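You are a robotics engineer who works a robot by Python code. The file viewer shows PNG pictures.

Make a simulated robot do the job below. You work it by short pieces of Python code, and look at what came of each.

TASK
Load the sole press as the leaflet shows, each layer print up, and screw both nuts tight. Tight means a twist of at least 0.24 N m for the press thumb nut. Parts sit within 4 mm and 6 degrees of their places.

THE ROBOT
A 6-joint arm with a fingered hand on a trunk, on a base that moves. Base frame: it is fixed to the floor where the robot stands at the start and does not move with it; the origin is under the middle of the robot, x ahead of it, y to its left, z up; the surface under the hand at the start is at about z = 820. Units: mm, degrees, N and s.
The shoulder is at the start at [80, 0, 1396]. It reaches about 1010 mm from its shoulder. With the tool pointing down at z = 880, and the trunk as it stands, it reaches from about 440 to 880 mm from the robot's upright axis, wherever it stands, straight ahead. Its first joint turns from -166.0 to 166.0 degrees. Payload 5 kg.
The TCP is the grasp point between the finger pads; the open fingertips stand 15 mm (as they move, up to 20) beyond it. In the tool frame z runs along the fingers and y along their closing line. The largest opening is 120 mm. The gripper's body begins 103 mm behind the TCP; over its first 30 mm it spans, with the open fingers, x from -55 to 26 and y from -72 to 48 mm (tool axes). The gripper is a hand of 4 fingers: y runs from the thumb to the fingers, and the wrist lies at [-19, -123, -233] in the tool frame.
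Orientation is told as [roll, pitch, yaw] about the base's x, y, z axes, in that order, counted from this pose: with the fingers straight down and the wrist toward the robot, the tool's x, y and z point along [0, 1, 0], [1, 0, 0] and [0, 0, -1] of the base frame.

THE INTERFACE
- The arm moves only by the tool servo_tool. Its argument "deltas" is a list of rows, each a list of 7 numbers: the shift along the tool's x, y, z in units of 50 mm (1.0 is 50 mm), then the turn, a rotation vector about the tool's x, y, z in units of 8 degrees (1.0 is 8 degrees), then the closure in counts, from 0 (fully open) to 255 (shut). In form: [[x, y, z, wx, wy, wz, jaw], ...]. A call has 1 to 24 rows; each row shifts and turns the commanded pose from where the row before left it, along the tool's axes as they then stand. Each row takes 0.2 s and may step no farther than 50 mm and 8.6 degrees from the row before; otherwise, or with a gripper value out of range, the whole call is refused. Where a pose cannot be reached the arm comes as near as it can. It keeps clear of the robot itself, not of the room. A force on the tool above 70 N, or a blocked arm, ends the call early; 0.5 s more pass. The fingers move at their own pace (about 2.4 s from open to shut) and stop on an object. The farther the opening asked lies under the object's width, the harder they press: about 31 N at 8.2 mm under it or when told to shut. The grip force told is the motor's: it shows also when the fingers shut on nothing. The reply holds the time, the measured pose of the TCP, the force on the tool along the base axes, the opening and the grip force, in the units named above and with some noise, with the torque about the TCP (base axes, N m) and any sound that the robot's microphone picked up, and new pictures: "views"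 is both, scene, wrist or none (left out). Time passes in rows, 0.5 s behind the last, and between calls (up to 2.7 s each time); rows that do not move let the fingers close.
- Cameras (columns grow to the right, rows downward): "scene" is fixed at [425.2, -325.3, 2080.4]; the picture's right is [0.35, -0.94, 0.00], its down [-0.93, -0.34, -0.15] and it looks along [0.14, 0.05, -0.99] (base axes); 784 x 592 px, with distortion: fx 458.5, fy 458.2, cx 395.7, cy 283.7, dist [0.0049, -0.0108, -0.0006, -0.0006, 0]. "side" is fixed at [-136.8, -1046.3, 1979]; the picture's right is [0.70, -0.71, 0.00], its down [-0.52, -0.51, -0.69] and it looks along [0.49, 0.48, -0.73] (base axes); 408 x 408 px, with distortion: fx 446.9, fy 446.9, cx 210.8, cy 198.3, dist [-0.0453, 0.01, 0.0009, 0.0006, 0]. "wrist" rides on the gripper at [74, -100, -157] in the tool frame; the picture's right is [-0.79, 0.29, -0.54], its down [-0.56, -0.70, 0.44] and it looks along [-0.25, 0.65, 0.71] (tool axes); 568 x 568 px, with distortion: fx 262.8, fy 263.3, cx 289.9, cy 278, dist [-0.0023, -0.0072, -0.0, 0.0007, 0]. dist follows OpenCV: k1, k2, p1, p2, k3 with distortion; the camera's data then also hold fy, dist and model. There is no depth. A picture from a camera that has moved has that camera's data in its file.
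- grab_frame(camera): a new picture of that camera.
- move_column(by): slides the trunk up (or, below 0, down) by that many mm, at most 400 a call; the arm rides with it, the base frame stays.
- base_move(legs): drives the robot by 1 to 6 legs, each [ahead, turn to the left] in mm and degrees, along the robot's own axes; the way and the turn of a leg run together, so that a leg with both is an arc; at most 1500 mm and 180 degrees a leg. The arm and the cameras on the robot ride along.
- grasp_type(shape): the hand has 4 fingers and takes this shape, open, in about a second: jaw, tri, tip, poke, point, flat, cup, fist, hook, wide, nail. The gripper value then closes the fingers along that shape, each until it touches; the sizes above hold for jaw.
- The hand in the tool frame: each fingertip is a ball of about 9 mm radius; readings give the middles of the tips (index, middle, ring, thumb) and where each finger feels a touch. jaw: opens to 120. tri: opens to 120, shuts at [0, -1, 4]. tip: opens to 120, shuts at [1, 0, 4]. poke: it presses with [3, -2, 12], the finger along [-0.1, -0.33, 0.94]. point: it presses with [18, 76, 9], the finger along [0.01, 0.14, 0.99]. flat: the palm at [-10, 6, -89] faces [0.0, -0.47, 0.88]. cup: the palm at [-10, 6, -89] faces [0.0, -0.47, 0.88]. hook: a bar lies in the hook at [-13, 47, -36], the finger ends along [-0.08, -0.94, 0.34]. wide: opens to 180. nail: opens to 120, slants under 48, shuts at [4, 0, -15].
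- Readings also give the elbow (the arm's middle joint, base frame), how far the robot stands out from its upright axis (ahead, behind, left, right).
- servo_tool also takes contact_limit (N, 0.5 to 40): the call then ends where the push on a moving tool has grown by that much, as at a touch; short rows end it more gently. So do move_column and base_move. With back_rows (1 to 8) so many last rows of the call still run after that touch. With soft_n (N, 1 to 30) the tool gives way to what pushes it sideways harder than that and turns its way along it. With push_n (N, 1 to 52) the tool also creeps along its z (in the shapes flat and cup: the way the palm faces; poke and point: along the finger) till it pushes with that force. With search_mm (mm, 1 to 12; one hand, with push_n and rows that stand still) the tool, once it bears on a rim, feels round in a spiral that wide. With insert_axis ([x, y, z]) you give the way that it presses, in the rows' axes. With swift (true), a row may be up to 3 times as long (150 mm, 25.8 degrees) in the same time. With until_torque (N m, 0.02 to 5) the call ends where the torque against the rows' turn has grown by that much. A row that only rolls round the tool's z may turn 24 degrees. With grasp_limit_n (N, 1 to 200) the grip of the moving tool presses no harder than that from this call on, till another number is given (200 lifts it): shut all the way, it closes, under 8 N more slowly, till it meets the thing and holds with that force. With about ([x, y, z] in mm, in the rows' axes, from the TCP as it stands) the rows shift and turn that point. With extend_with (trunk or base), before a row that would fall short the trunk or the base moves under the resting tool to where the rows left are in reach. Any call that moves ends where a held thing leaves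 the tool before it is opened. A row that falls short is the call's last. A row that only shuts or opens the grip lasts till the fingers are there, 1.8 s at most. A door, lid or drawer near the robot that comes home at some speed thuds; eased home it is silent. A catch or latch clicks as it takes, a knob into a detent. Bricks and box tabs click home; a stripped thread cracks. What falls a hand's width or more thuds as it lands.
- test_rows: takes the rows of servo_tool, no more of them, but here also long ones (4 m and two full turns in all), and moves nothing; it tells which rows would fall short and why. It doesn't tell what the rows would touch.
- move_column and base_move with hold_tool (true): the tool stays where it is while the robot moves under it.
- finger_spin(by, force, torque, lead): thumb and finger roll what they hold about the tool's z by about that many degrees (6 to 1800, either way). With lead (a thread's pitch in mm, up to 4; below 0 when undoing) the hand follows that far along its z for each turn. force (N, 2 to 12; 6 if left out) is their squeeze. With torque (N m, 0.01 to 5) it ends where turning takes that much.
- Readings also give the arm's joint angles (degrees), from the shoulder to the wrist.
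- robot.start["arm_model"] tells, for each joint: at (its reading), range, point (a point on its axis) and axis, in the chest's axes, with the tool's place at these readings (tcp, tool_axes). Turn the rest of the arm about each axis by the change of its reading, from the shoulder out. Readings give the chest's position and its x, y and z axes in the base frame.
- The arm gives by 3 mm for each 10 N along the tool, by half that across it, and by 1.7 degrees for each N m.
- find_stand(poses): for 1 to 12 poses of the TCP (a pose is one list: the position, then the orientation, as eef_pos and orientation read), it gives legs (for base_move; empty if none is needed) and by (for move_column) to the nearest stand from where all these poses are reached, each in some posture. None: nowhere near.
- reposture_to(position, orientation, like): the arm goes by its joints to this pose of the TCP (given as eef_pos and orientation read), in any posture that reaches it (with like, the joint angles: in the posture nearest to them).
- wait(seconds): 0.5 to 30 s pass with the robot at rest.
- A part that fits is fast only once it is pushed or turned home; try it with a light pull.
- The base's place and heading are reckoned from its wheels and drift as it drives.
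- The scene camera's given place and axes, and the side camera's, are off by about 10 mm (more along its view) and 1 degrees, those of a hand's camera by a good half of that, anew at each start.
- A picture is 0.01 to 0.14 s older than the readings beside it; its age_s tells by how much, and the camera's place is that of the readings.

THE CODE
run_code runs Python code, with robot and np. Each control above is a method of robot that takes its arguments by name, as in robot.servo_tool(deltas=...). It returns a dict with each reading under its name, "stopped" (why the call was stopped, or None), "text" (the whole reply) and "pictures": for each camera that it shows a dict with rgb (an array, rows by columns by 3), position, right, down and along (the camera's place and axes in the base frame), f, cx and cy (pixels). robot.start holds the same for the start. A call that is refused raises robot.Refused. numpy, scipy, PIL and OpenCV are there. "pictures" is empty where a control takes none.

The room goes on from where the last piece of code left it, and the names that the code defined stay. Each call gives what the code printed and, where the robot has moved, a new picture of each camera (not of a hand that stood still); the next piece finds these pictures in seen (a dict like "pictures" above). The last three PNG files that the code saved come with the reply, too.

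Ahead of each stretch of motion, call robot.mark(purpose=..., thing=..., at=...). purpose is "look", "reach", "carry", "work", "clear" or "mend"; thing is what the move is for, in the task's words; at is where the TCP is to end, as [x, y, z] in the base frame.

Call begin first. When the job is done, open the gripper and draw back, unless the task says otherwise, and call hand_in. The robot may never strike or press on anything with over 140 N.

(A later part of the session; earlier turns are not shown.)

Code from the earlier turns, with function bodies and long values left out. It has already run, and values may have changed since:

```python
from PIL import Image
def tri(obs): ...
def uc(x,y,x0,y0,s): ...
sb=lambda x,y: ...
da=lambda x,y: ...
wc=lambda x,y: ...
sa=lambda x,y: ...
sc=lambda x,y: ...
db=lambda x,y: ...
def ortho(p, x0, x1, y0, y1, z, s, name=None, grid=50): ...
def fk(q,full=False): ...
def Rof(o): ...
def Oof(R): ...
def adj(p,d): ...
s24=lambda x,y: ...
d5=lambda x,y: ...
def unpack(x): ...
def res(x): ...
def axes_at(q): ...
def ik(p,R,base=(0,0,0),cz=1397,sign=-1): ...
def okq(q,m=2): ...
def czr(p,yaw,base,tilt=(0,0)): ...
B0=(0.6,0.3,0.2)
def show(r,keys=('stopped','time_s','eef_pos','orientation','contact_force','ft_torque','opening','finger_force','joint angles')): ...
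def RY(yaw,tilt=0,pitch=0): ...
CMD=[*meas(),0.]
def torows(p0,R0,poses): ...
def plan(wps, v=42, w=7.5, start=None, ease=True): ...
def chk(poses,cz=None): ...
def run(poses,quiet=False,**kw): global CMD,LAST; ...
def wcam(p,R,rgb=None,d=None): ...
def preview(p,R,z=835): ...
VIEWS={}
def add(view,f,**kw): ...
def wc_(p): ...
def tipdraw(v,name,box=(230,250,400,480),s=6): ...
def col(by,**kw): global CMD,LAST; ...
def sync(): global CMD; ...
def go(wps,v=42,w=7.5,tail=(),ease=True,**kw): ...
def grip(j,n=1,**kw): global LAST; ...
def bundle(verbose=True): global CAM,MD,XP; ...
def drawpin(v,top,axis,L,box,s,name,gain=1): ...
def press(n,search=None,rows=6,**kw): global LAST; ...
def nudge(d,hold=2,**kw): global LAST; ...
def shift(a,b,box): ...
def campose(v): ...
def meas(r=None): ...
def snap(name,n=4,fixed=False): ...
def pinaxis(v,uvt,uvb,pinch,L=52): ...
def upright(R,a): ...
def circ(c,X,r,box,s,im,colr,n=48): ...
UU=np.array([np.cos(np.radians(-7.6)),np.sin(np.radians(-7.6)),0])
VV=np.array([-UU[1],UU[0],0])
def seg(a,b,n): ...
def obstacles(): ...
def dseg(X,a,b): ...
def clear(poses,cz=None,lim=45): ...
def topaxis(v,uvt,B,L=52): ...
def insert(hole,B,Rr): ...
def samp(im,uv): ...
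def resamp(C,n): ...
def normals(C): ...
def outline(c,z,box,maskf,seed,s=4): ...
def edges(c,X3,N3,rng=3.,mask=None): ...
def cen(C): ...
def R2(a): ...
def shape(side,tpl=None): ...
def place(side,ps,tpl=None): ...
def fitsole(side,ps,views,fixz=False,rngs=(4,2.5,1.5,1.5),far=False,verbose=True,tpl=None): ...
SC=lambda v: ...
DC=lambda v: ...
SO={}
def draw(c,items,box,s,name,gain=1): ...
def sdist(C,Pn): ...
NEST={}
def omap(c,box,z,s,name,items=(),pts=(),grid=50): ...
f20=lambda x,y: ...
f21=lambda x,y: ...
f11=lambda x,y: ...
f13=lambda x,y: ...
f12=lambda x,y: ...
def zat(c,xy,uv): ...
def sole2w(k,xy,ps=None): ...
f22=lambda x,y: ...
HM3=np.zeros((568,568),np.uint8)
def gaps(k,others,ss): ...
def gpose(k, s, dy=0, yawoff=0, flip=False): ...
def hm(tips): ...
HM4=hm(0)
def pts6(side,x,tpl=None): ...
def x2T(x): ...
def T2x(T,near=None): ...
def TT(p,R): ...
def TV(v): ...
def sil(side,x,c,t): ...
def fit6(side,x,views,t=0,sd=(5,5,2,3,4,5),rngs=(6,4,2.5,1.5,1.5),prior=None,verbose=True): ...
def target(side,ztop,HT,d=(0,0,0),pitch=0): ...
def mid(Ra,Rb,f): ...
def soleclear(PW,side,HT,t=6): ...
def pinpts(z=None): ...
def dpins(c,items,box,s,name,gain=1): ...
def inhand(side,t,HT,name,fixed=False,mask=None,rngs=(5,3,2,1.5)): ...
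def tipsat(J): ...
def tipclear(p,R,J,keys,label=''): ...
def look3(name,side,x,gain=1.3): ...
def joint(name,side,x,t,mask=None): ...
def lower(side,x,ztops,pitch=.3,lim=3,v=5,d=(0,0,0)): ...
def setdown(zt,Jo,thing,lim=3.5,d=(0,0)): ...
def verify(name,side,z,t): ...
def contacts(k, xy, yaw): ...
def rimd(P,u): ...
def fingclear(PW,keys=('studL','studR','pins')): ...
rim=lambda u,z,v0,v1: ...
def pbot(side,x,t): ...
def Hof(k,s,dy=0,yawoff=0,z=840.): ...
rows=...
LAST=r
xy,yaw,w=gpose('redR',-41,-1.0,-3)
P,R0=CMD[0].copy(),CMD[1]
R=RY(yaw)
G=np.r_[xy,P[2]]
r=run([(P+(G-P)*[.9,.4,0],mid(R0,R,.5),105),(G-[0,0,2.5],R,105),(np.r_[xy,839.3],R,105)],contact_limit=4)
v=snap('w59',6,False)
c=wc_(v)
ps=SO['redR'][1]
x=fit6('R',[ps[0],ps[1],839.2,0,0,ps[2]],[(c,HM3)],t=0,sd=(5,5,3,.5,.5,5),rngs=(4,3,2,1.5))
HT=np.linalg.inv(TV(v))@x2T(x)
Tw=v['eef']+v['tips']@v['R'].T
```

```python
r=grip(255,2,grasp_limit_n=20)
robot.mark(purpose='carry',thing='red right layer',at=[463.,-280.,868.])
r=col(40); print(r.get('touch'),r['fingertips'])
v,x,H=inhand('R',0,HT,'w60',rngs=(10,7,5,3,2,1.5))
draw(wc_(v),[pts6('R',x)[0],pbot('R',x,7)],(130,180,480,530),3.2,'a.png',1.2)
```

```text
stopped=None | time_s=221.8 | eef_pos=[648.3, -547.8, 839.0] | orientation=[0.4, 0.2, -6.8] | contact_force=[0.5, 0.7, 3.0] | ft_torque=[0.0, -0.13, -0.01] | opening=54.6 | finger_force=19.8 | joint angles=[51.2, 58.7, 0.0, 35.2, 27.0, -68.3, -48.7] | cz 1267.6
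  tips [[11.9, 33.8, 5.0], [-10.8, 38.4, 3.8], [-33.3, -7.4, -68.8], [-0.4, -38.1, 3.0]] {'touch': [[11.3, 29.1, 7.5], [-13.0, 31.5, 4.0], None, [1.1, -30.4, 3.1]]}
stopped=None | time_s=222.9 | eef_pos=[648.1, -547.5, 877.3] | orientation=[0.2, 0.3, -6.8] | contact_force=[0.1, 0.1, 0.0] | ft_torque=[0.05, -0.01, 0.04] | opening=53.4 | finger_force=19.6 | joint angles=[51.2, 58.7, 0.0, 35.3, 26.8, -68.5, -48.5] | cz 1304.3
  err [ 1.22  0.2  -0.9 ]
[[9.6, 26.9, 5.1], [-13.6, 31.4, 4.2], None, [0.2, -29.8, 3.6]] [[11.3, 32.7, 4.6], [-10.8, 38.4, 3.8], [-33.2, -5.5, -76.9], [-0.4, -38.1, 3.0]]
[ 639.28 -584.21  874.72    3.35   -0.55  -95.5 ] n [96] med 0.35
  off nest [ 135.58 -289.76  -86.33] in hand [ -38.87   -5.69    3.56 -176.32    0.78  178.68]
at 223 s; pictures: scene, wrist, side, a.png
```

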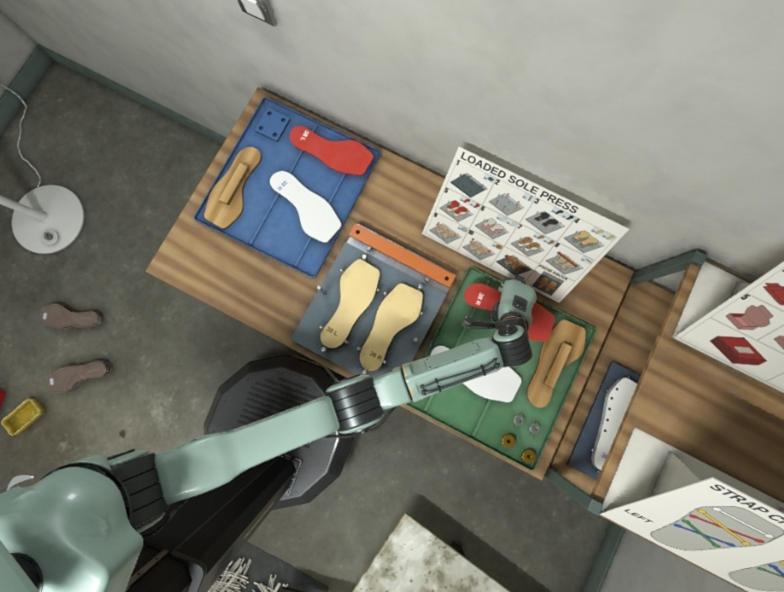

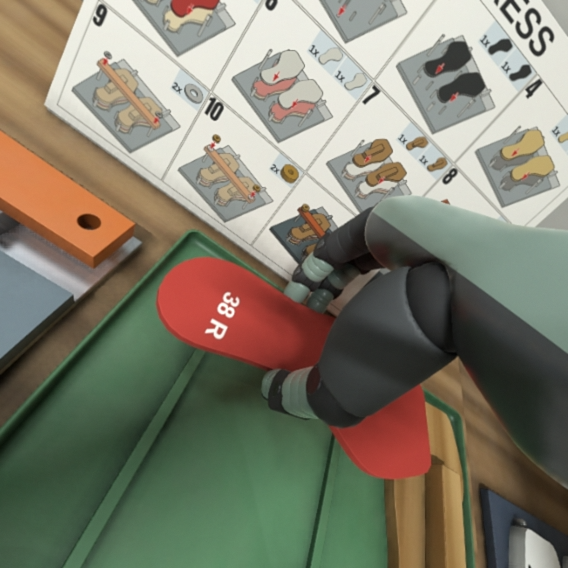

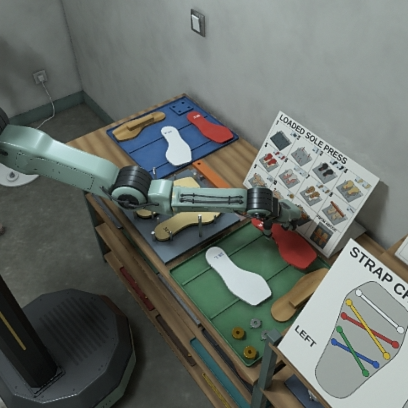

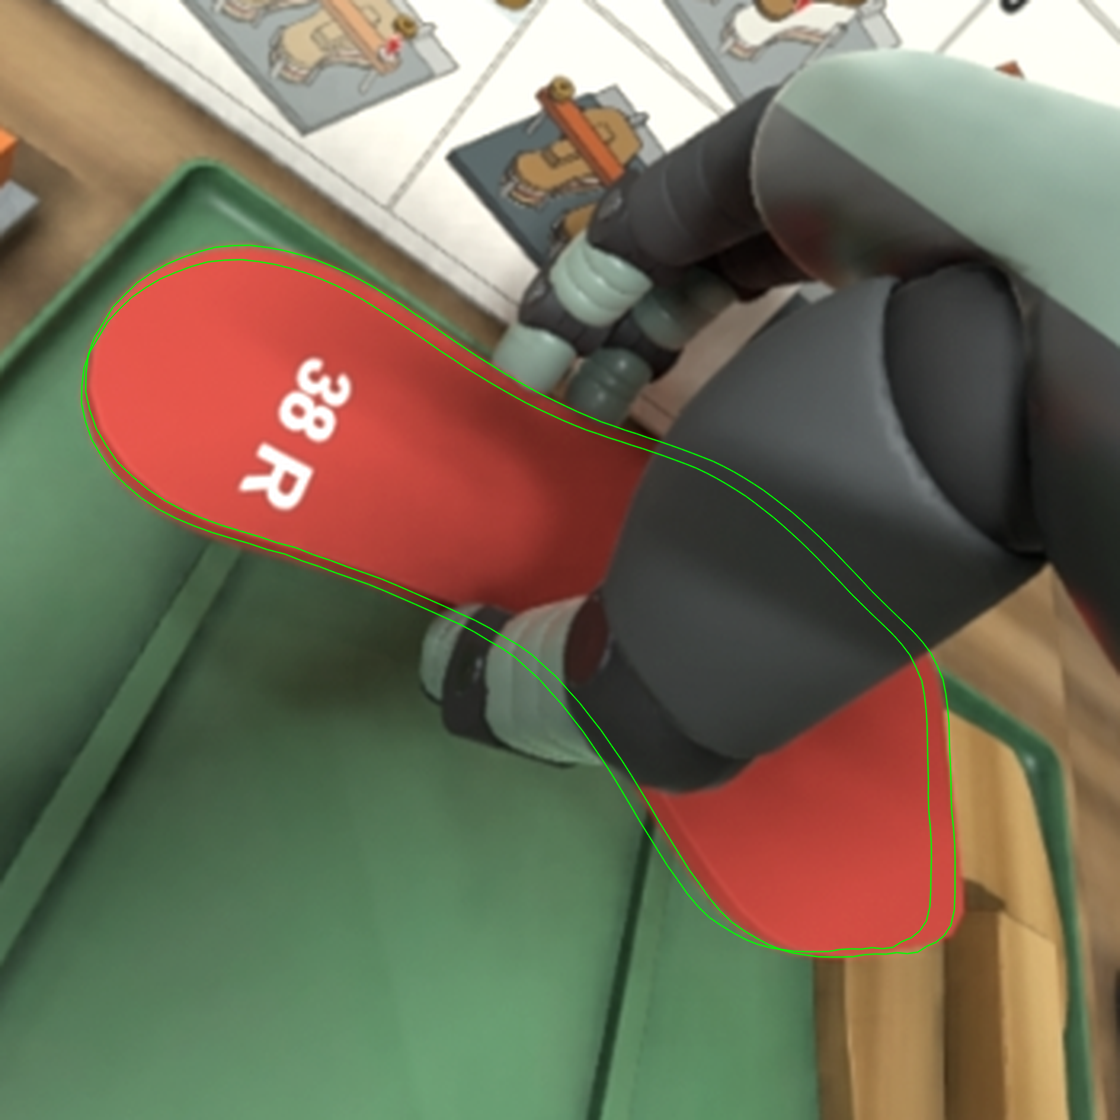

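```python
x=fit6('R',T2x(TV(v)@HT),[(wc_(v),HM4)],t=7,rngs=(8,6,4,3,2,1.5)); H=np.linalg.inv(TV(v))@x2T(x); print(T2x(H))
draw(wc_(v),[pts6('R',x)[0],pbot('R',x,7)],(130,180,480,530),3.2,'a.png',1.2)
HT=H; sync(); cz=LAST['chest position'][2]; up=1560-cz
p0,R0=CMD[0]+[0,0,up],CMD[1]
pT,RT=target('R',908,HT,pitch=-0.5); print(pT,Oof(RT),p0)
def plan_red(p0,R0,pT,RT,via):
    return via+[(np.r_[pT[:2],972],RT@RY(0).T@RY(-8),255),(np.r_[pT[:2],942],RT,255),(pT,RT,255)]
W=plan_red(p0,R0,pT,RT,[([570,-440,1085],RY(20),255),([495,-325,1010],RY(54),255)])
PW=plan(W,v=36,w=6.5,start=[p0,R0,255]); chk(PW,1560); clear(PW,1560); soleclear(PW,'R',HT,7); fingclear([(p,R,125) for p,R,j in PW])
print([np.round(ik(p,R,B0,1560)[5]) for p,R,j in PW]); print([np.round(Oof(R)[2]) for p,R,j in PW])
```

```text
[ 638.88 -585.42  877.18   -0.41    1.18  -94.31] n [92] med 0.19
[-40.12  -5.96   1.1  179.91  -0.95 177.47]
[ 465.61 -280.48  908.1 ] [-1.44 -0.15 78.3 ] [ 649.57 -546.31 1134.1 ]
16 rows; q min [  48.   23.    0.   42.   28. -112. -124.] max [ 53.  55.   0.  76.  38. -73. -50.]
clearance {}
sole clearance {'studR': (35, 12), 'pins': (16, 15)}
finger clearance {}
[np.float64(-73.0), np.float64(-79.0), np.float64(-84.0), np.float64(-88.0), np.float64(-92.0), np.float64(-95.0), np.float64(-99.0), np.float64(-101.0), np.float64(-104.0), np.float64(-107.0), np.float64(-109.0), np.float64(-111.0), np.float64(-112.0), np.float64(-111.0), np.float64(-107.0), np.float64(-105.0)]
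[np.float64(-3.0), np.float64(3.0), np.float64(9.0), np.float64(15.0), np.float64(21.0), np.float64(27.0), np.float64(33.0), np.float64(39.0), np.float64(46.0), np.float64(52.0), np.float64(58.0), np.float64(64.0), np.float64(70.0), np.float64(76.0), np.float64(78.0), np.float64(78.0)]
at 223 s; pictures: a.png
```

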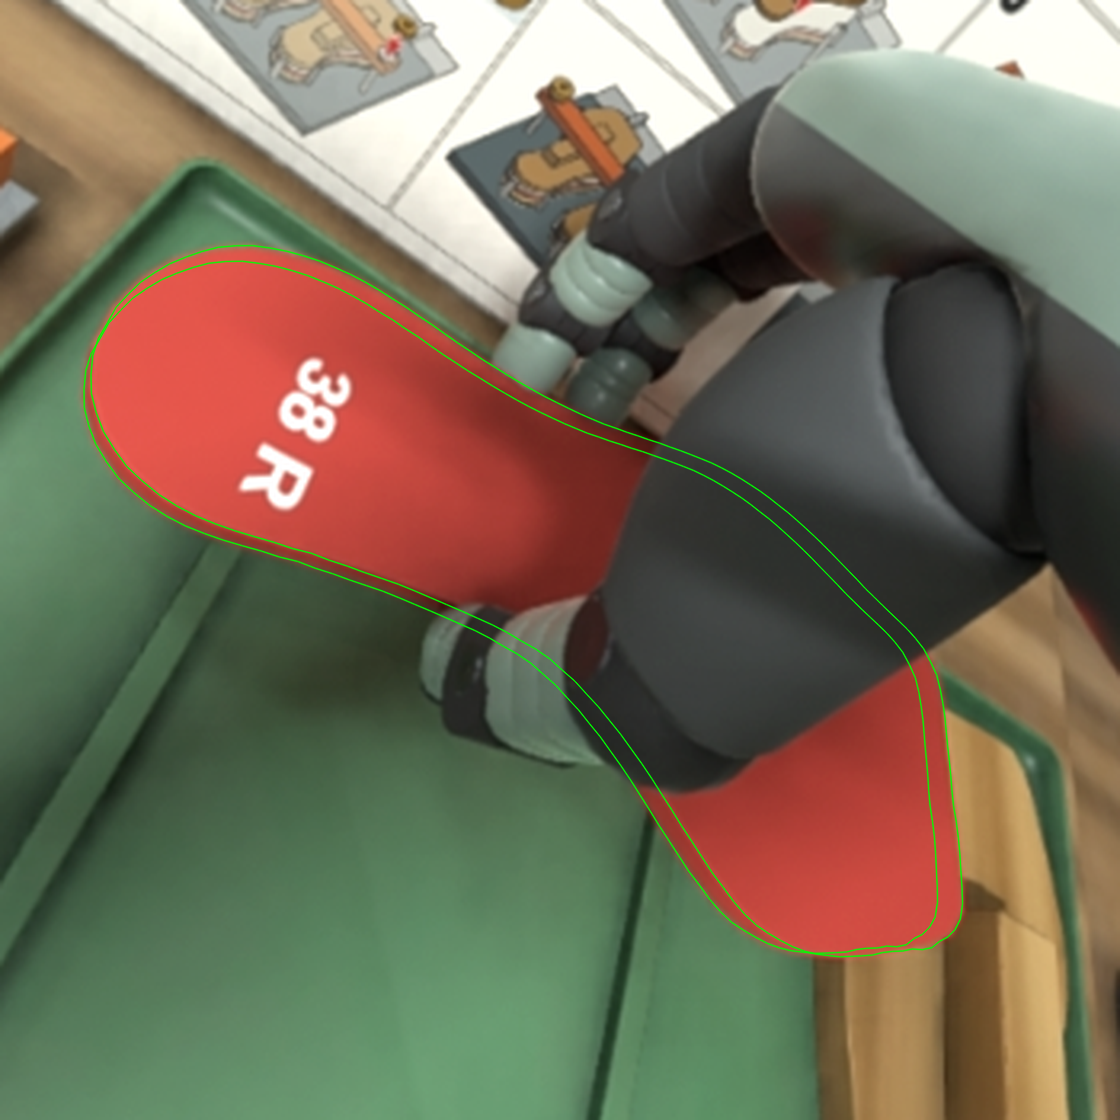

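```python
r=col(up); sync(); print(r.get('touch'))
PW=plan(W,v=36,w=6.5); chk(PW); soleclear(PW,'R',HT,7)
if LAST['chest position'][2]>1552:
    r=run(PW); print(r.get('touch'))
    v,x,H=inhand('R',7,HT,'w61',True,rngs=(6,4,3,2,1.5)); xj=joint('w61','R',x,7)
    dpins(wc_(v),[pts6('R',xj)[0],pbot('R',xj,7)],(100,140,520,560),2.6,'a.png',1.1)
    dpins(SC(VIEWS['w61S']),[pts6('R',xj)[0]],(295,240,445,390),7,'b.png',1.)
```

```text
stopped=None | time_s=226.5 | eef_pos=[646.7, -548.0, 1133.3] | orientation=[0.1, 0.3, -6.8] | contact_force=[0.0, 0.5, -0.4] | ft_torque=[0.0, -0.02, 0.03] | opening=53.4 | finger_force=20.1 | joint angles=[51.2, 58.7, 0.0, 35.2, 26.8, -68.4, -48.5] | cz 1560.7
  err [-2.52 -1.44 -1.35]
[[10.3, 26.8, 4.8], [-12.5, 30.4, 3.9], None, [0.5, -29.9, 2.9]]
16 rows; q min [  48.   23.    0.   42.   28. -112. -124.] max [ 53.  55.   0.  76.  38. -73. -51.]
sole clearance {'studR': (35, 12), 'pins': (16, 15)}
stopped=None | time_s=230.2 | eef_pos=[468.5, -280.9, 910.5] | orientation=[-1.5, 0.2, 78.0] | contact_force=[-0.7, 0.1, -0.5] | ft_torque=[-0.02, -0.03, 0.01] | opening=52.4 | finger_force=20.3 | joint angles=[47.1, 26.5, 0.0, 58.1, 31.3, -104.7, -123.0] | cz 1560.3
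  err [ 1.94 -0.21  1.91] [-0.22  0.06 -0.2 ]
[[10.8, 26.8, 5.4], [-14.0, 30.3, 5.2], None, [0.8, -29.8, 3.4]]
[ 504.7  -292.5   910.29   -1.49   -2.84  -10.88] n [75] med 0.31
  off nest [ 1.    1.95 -1.7 ] in hand [-38.79  -3.9    0.69 178.61   1.41 178.98]
off nest: joint [ 1.39 -0.2  -1.98] scene [ 0.18 -1.09 -0.85] z,roll,pitch [912.28  -4.37  -1.63]
at 230 s; pictures: scene, wrist, side, a.png, b.png
```

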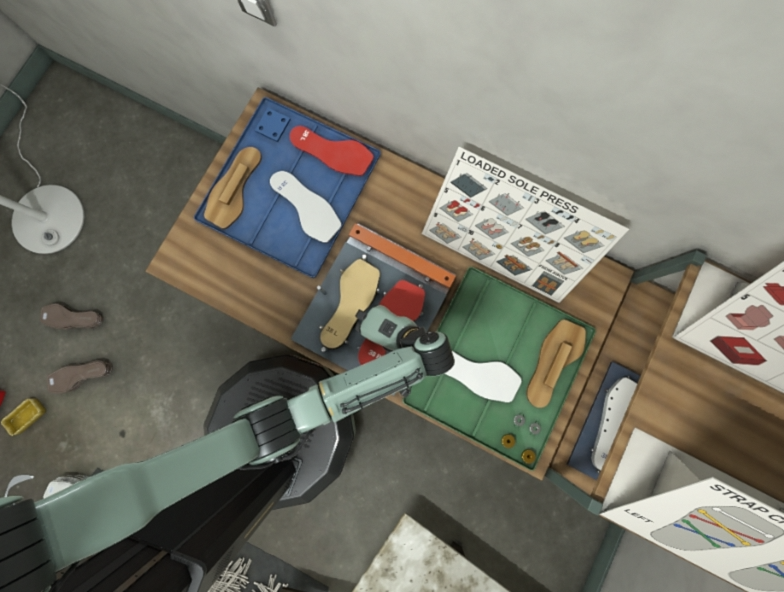

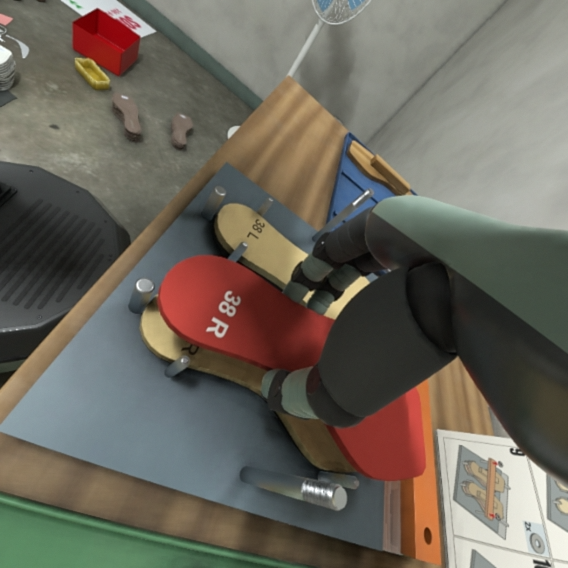

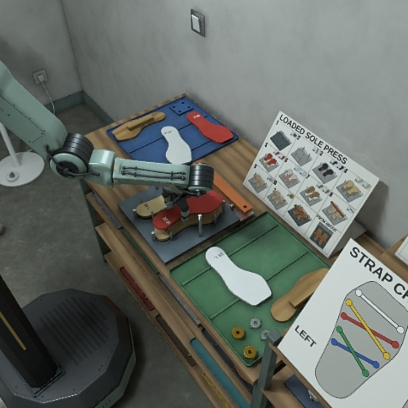

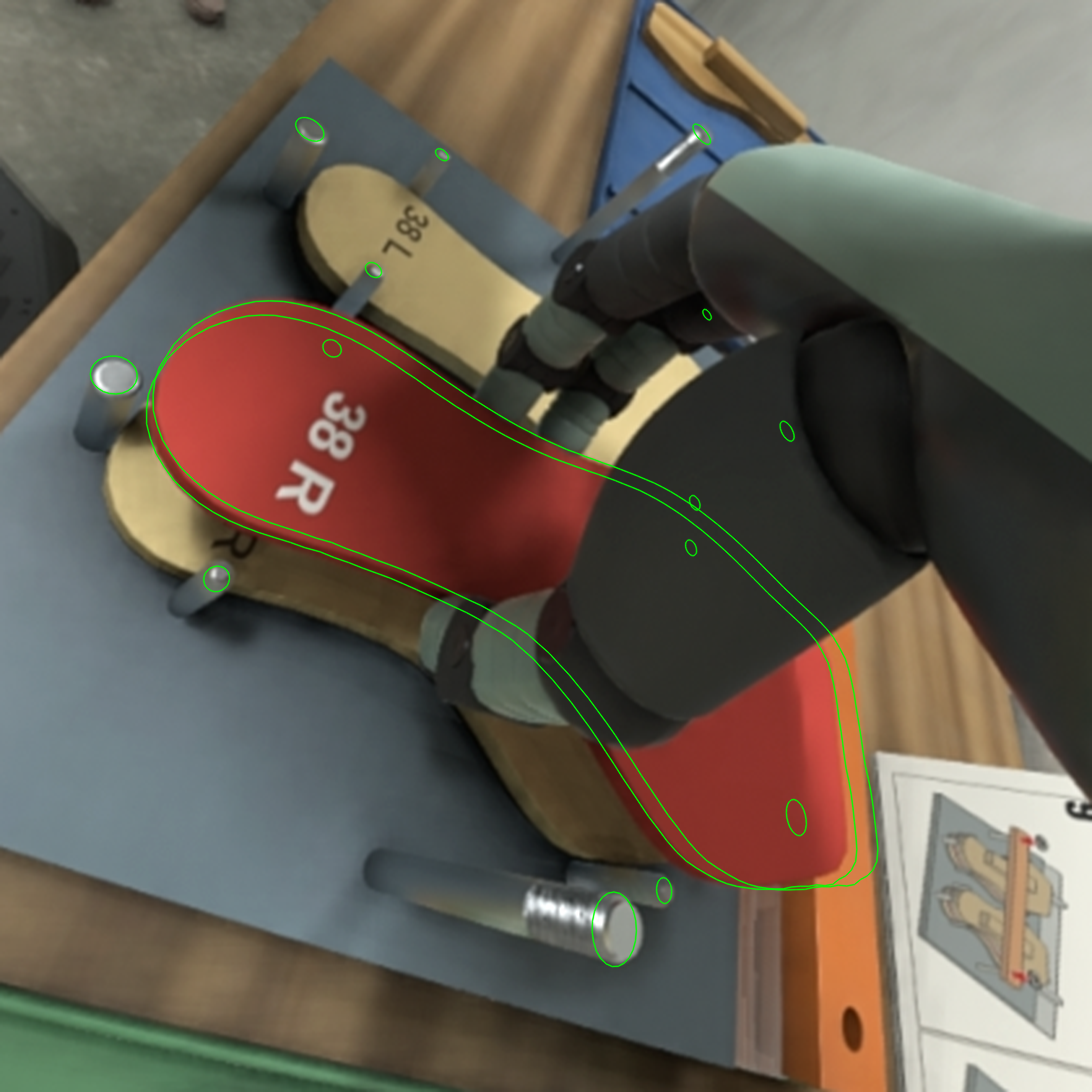

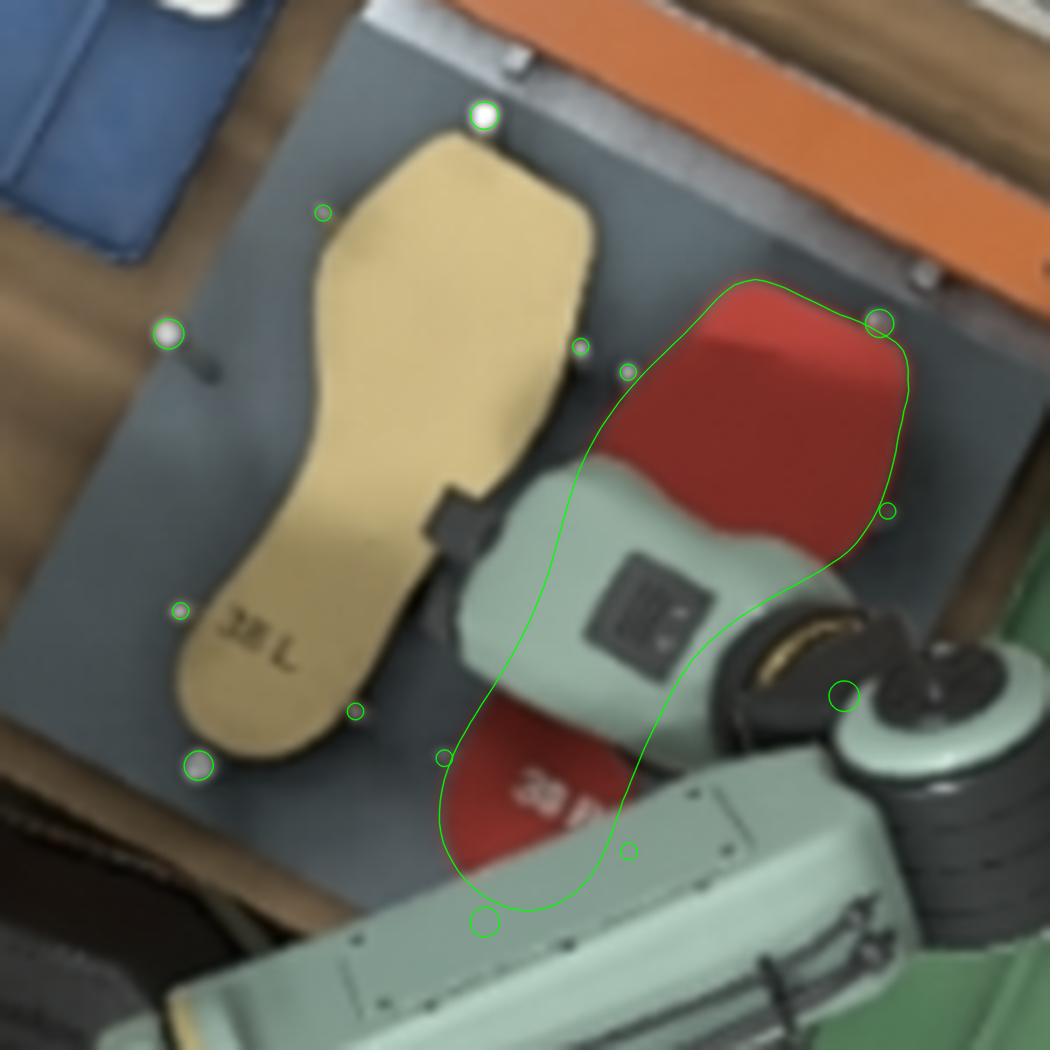

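```python
def redimg(c):
    a=c['rgb'].astype(np.float32); q=(a[...,1]+2)/(a[...,0]+2); m=np.clip((.56-q)/.24,0,1)
    return c|{'rgb':np.repeat((m*255).astype(np.uint8)[...,None],3,2)}
v=VIEWS['w61']; c=redimg(wc_(v))
xa=fit6('R',T2x(TV(v)@HT),[(c,HM4)],t=7,rngs=(6,4,3,2,1.5)); print(xa[[0,1,5]]-NEST['R'],T2x(np.linalg.inv(TV(v))@x2T(xa)))
xa2=fit6('R',xa,[(wc_(v),HM4)],t=7,rngs=(1.5,1.5)); print(xa2[[0,1,5]]-NEST['R'],T2x(np.linalg.inv(TV(v))@x2T(xa2)))
xb=joint('w61','R',xa2,7)
xs=fit6('R',xa2,[(redimg(SC(VIEWS['w61S'])),None)],t=7,sd=(5,5,.01,.01,.01,5),rngs=(2,1.5,1.5)); print('scene red',xs[[0,1,5]]-NEST['R'])
dpins(wc_(v),[pts6('R',xb)[0],pbot('R',xb,7)],(120,220,460,520),3.2,'a.png',1.2)
Image.fromarray(c['rgb']).save('b.png')
```

```text
[ 506.05 -295.21  908.76   -0.44    1.45  -10.11] n [88] med 0.19
[ 2.34 -0.76 -0.94] [-40.62  -6.26   2.27 179.68  -2.88 178.2 ]
[ 505.39 -295.24  908.36   -0.55    0.98  -10.22] n [92] med 0.22
[ 1.69 -0.79 -1.05] [-39.98  -6.43   2.66 179.57  -2.4  178.31]
off nest: joint [ 1.59 -0.88 -0.99] scene [ 1.38 -1.42 -0.87] z,roll,pitch [908.58  -0.67   1.06]
[ 502.44 -296.77  908.36   -0.55    0.98   -9.04] n [77] med 0.27
scene red [-1.26 -2.32  0.14]
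at 230 s; pictures: a.png, b.png
```

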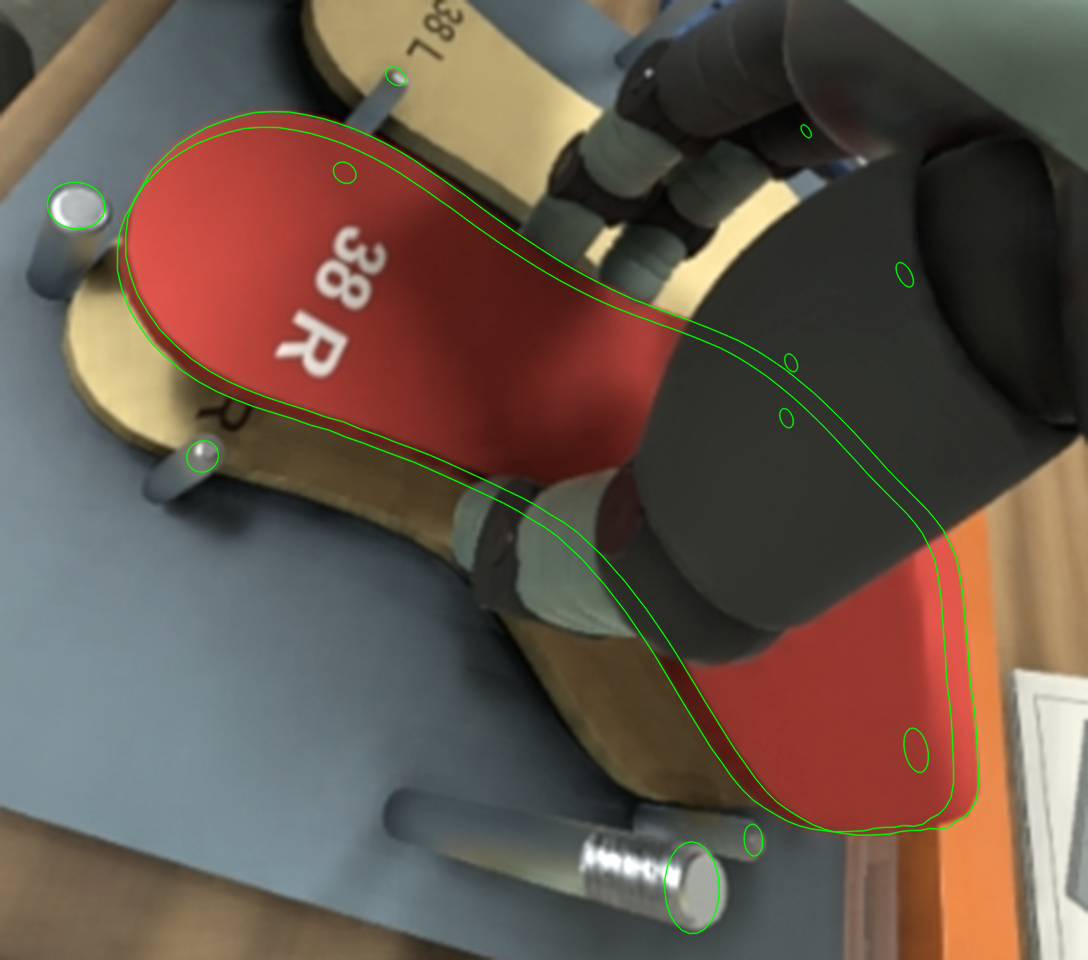

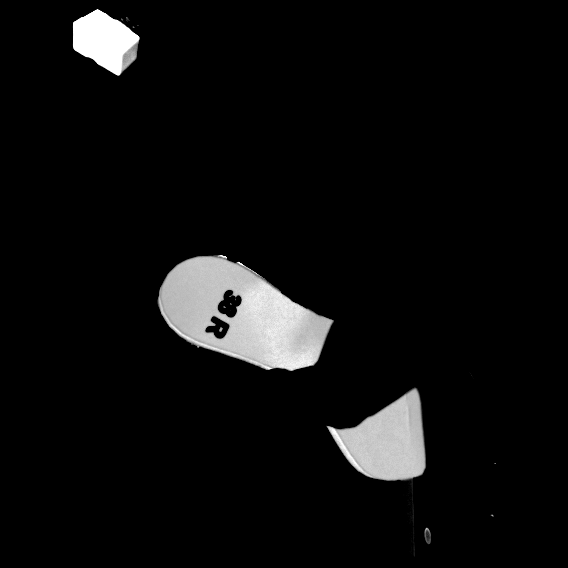

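```python
H=np.linalg.inv(TV(v))@x2T(xb)
r=lower('R',xb,[899,881,867.0],pitch=-.1,lim=3.5); print(r.get('touch'))
def inred(side,H,name):
    v=snap(name,6,True); x=fit6(side,T2x(TV(v)@H),[(redimg(wc_(v)),HM4)],t=7,rngs=(6,4,3,2,1.5),verbose=False); x=fit6(side,x,[(wc_(v),HM4)],t=7,rngs=(1.5,1.5))
    xj=joint(name,side,x,7); H=np.linalg.inv(TV(v))@x2T(xj); print('in hand',T2x(H)); return v,xj,H
v,xj,H=inred('R',H,'w62')
dpins(wc_(v),[pts6('R',xj)[0],pbot('R',xj,7)],(120,220,460,520),3.2,'a.png',1.2)
```

```text
stopped=stopped in row 9: the force on the tool changed by as much as was asked; the commanded pose now lies on the row's line, as far along as the tool got | time_s=232.8 | eef_pos=[464.6, -279.8, 869.2] | orientation=[-2.7, -0.5, 78.9] | contact_force=[0.7, 0.8, 1.9] | ft_torque=[-0.06, 0.05, -0.01] | opening=52.1 | finger_force=20.0 | joint angles=[47.6, 28.4, 0.0, 47.8, 31.0, -97.7, -129.1] | cz 1560.3
  err [-0.95  0.15  1.49] [-0.02 -0.06 -0.  ]
[[11.8, 27.8, 4.9], [-11.4, 30.6, 4.1], None, [1.8, -29.2, 3.4]]
[ 502.57 -293.39  867.42    1.08   -0.78   -9.08] n [91] med 0.28
off nest: joint [-1.13  1.04  0.2 ] scene [-1.25  0.74  0.56] z,roll,pitch [867.51   1.17  -0.7 ]
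in hand [ -39.43   -6.16    3.44 -179.35   -1.95  177.81]
at 233 s; pictures: scene, wrist, side, a.png
```

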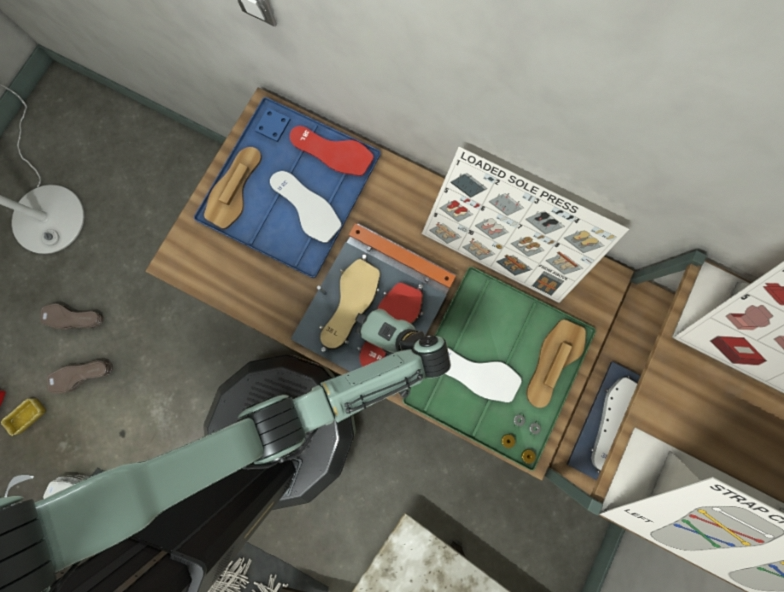

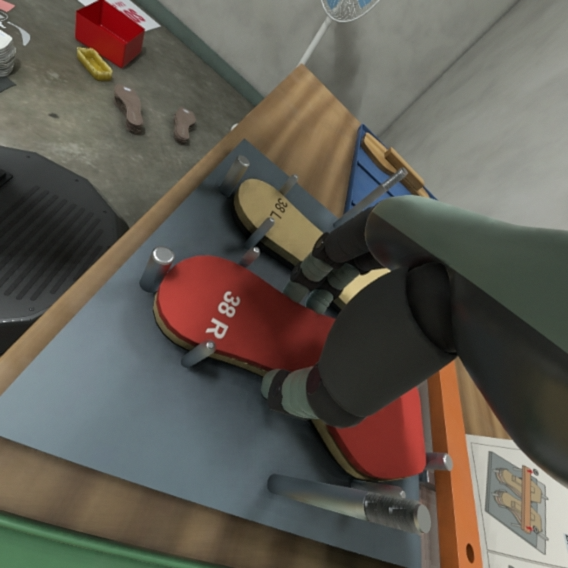

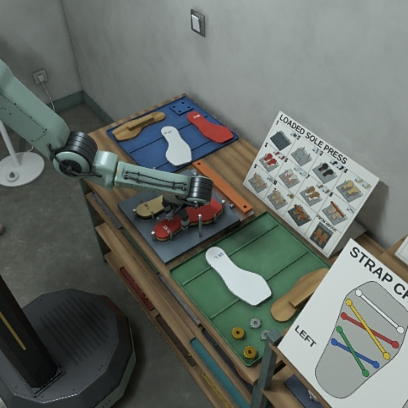

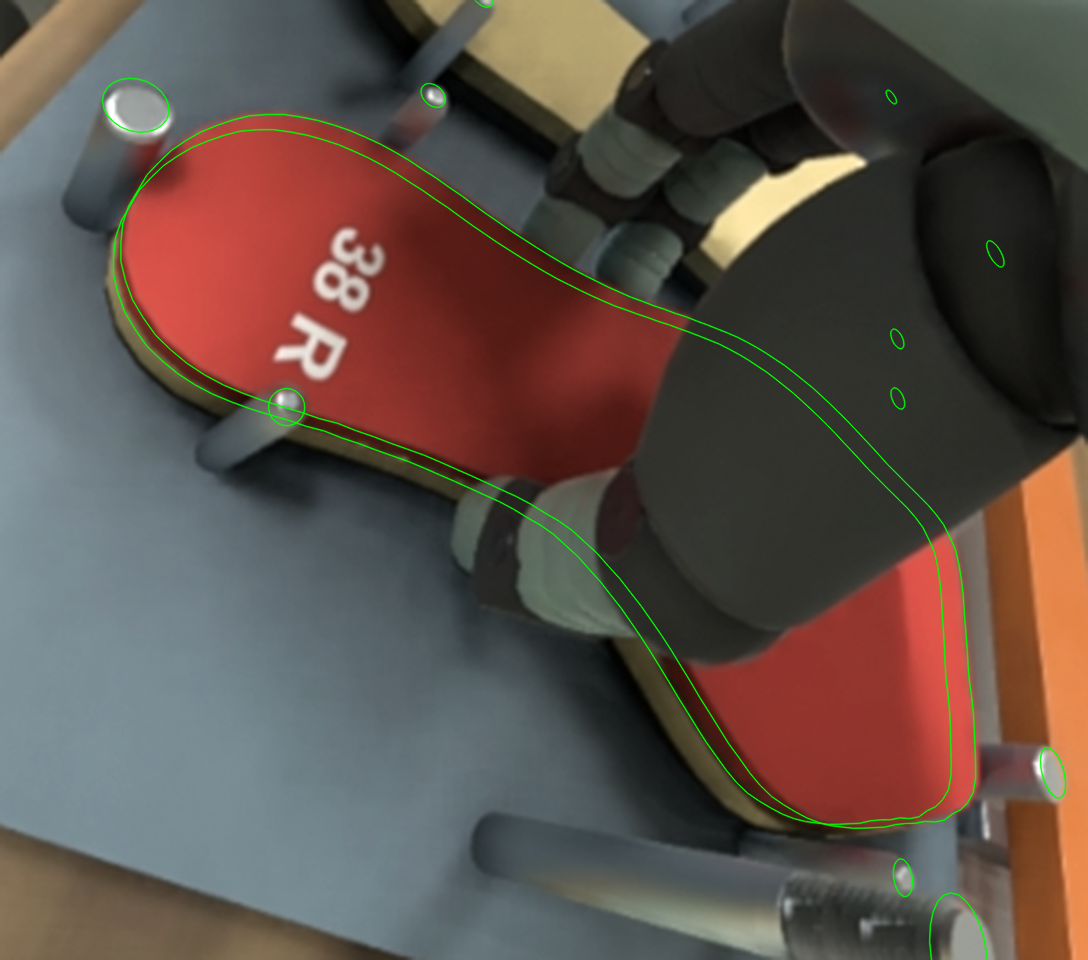

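```python
p,R=meas(); robot.mark(purpose='clear',thing='red right layer',at=[float(p[0]),float(p[1]),945.]); r=grip(107)
x=verify('w63','R',867,7); SO.pop('redR',None)
sync(); p0,R0=CMD[0].copy(),CMD[1]; cz=LAST['chest position'][2]
xy,yaw,w=gpose('redL',-39,0,-2); print(xy,yaw,w,contacts('redL',xy,yaw),czr(np.r_[xy,840],yaw,B0))
J=106; Tw=tipclear(np.r_[xy,840],RY(yaw),J,['redL','whR'],J); print(rimd(Tw[:2],956),Tw)
for c_ in (1220,1240,1260,1280,1300): print(c_,np.round(ik(np.r_[xy,840],RY(yaw),B0,c_),1))
cg=1268; dz=cz-(cg+28)
W=[(p0+[0,0,72],R0,J),(p0+[25,15,118],RY(68),J),([660,-140,1085],RY(34),J),(np.r_[xy+[-45,-25],862+dz],RY(yaw+8),J),(np.r_[xy,868+dz],RY(yaw),J)]
PW=plan(W); chk(PW); clear(PW); fingclear(PW)
clear([(np.r_[xy,840],RY(yaw),J)],cg,lim=70)
```

```text
stopped=None | time_s=234.3 | eef_pos=[464.2, -280.1, 869.8] | orientation=[-2.6, -0.7, 79.0] | contact_force=[-0.3, 0.1, -1.7] | ft_torque=[-0.01, -0.01, 0.03] | opening=69.5 | finger_force=0.0 | joint angles=[47.7, 28.3, 0.0, 47.8, 31.1, -97.8, -129.3] | cz 1560.3
  tips [[10.9, 43.7, 3.9], [-11.6, 43.7, 5.1], [-32.8, -9.2, -66.1], [-0.1, -44.6, 3.1]] {}
[ 501.76 -292.84  867.44    0.08   -0.11   -8.62] n [92, 108, 129] med 0.36
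lies off [-1.94  1.61  0.56] top [867.44   0.08  -0.11]
[906.57  61.88] -7.856339115100056 57.7594639115709 [(np.float64(29.0), -2), (np.float64(29.8), 12), (np.float64(28.8), -5)] (1100, 1300)
106 {'redL': [15.2, 13.2, 16.5], 'whR': [153.2, 156.5, 68.0]}
[-21.3 -22.4] [[951.84  66.13 835.3 ]
 [947.83  44.37 835.2 ]
 [861.65  68.18 836.8 ]]
1220 [ -4.6  57.5   0.   45.5  -8.2 -66.9  13.4]
1240 [ -4.6  57.1   0.   43.1  -8.4 -64.1  13.9]
1260 [ -4.6  56.9   0.   40.2  -8.7 -61.   14.4]
1280 [ -4.6  57.    0.   36.5  -9.  -57.5  15. ]
1300 [ -4.6  57.6   0.   31.8  -9.4 -53.5  15.8]
18 rows; q min [  -5.   23.    0.   39.   -9. -112. -127.] max [ 48.  57.   0.  89.  39. -60.  15.]
clearance {('palm', 'wall'): (37, 17), ('palm2', 'wall'): (37, 17)}
finger clearance {}
clearance {('palm', 'wall'): (37, 0), ('palm2', 'wall'): (37, 0)}
at 234 s; pictures: scene, wrist, side
```

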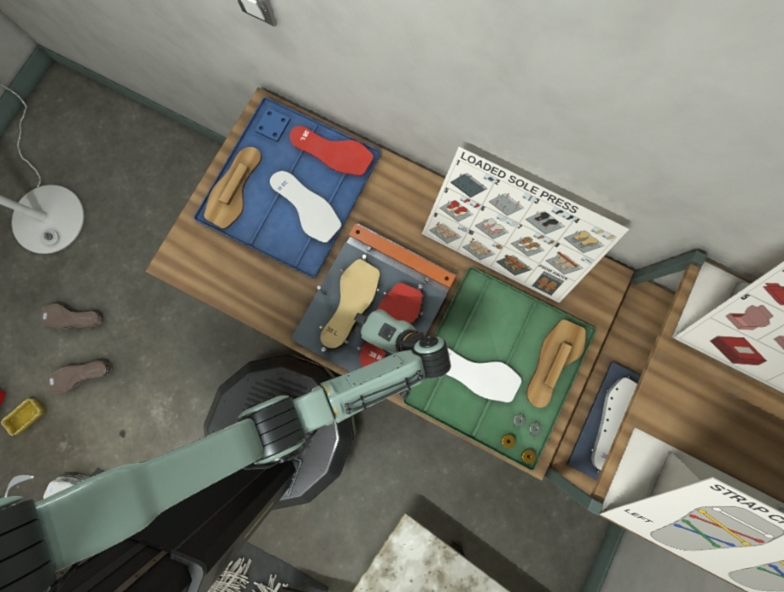

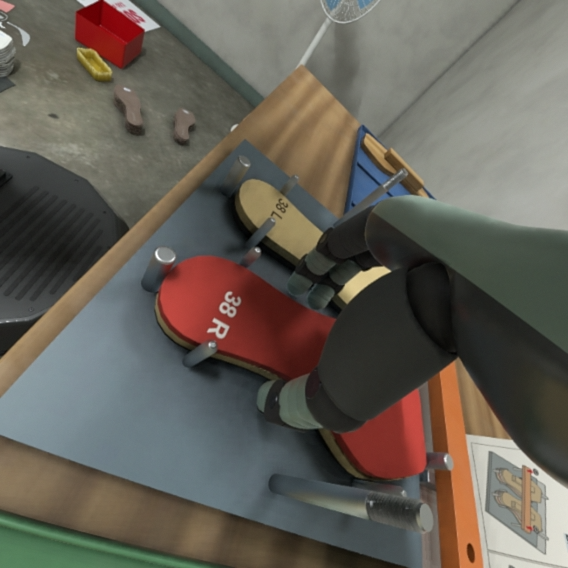

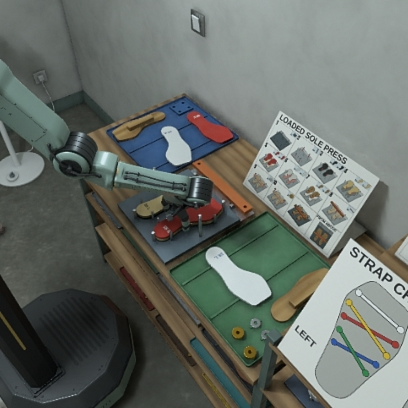

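```python
S_=SC(VIEWS['w63S']); D_=DC(VIEWS['w63D'])
X,res=tri([(S_,np.array([273.,24.5])),(D_,np.array([204.5,37.]))]); print('switch corner',X,X@UU,res)
e=RY(yaw)[:,1]; xyh=xy-12*e[:2]
W=[(p0+[0,0,72],R0,J),(p0+[25,15,118],RY(68),J),([660,-140,1085],RY(34),J),(np.r_[xyh+[-45,-25],862+dz],RY(yaw+8),J),(np.r_[xyh,872+dz],RY(yaw),J)]
assert X[1]>250
r=go(W[:1],v=40,ease=False,quiet=True)
robot.mark(purpose='reach',thing='red left layer',at=[float(xy[0]),float(xy[1]),840.])
r=go(W[1:]); p,_=meas()
v=snap('w64a',3,True)
x=fit6('R',[*NEST['R'][:2],867.3,0,0,NEST['R'][2]],[(SC(VIEWS['w64aS']),None),(DC(VIEWS['w64aD']),None)],t=0,sd=(5,5,.01,.01,.01,5),rngs=(2,1.5)); print('redR off',x[[0,1,5]]-NEST['R'])
r=col(872-p[2])
v=snap('w64',6,True); c=wc_(v)
ps=fitsole(*SO['redL'],[(c,HM3)],fixz=True,rngs=(4,2.5,1.5,1.5))
draw(c,[place('L',ps)[0],rim(956,836,0,300),np.array([UU*979+VV*t+[0,0,820] for t in np.linspace(0,300,20)])],(100,150,480,530),3.0,'a.png',1.2)
```

```text
switch corner [1023.25  161.14 1146.62] 992.9487336603454 [array([ 0.6, -0.4]), array([-0.6,  0.1])]
Traceback (most recent call last):
  File "code116", line 6, in <module>
    assert X[1]>250
           ^^^^^^^^
AssertionError
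at 234 s; pictures: none, as the robot has not moved
```

```python
r=go(W[:1],v=40,ease=False,quiet=True)
robot.mark(purpose='reach',thing='red left layer',at=[float(xy[0]),float(xy[1]),840.])
r=go(W[1:]); p,_=meas()
v=snap('w64a',3,True)
x=fit6('R',[*NEST['R'][:2],867.3,0,0,NEST['R'][2]],[(SC(VIEWS['w64aS']),None),(DC(VIEWS['w64aD']),None)],t=0,sd=(5,5,.01,.01,.01,5),rngs=(2,1.5)); print('redR off',x[[0,1,5]]-NEST['R'])
r=col(872-p[2])
v=snap('w64',6,True); c=wc_(v)
ps=fitsole(*SO['redL'],[(c,HM3)],fixz=True,rngs=(4,2.5,1.5,1.5))
draw(c,[place('L',ps)[0],rim(956,836,0,300),np.array([UU*979+VV*t+[0,0,820] for t in np.linspace(0,300,20)])],(100,150,480,530),3.0,'a.png',1.2)
```

```text
stopped=None | time_s=239.1 | eef_pos=[895.8, 64.8, 1139.2] | orientation=[0.1, 0.1, -7.6] | contact_force=[-0.5, 0.2, -0.4] | ft_torque=[0.0, 0.02, 0.03] | opening=69.6 | finger_force=0.2 | joint angles=[-5.1, 54.0, 0.0, 45.8, -8.3, -63.9, 13.9] | cz 1560.3
  err [0.04 2.29 2.16] [0.06 0.06 0.35]
[ 502.11 -293.53  867.3     0.      0.     -8.22] n [156, 157] med 0.18
redR off [-1.6   0.92  0.96]
stopped=None | time_s=243.0 | eef_pos=[895.7, 64.5, 872.7] | orientation=[0.0, 0.1, -7.6] | contact_force=[0.4, -0.5, 0.0] | ft_torque=[-0.01, 0.01, 0.01] | opening=69.6 | finger_force=0.1 | joint angles=[-5.1, 54.1, 0.0, 45.6, -8.3, -63.7, 13.8] | cz 1293.0
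  err [0.71 1.12 3.45]
[909.34  21.8  -95.99 839.  ] n [84] med 0.12
at 243 s; pictures: scene, wrist, side, a.png
```

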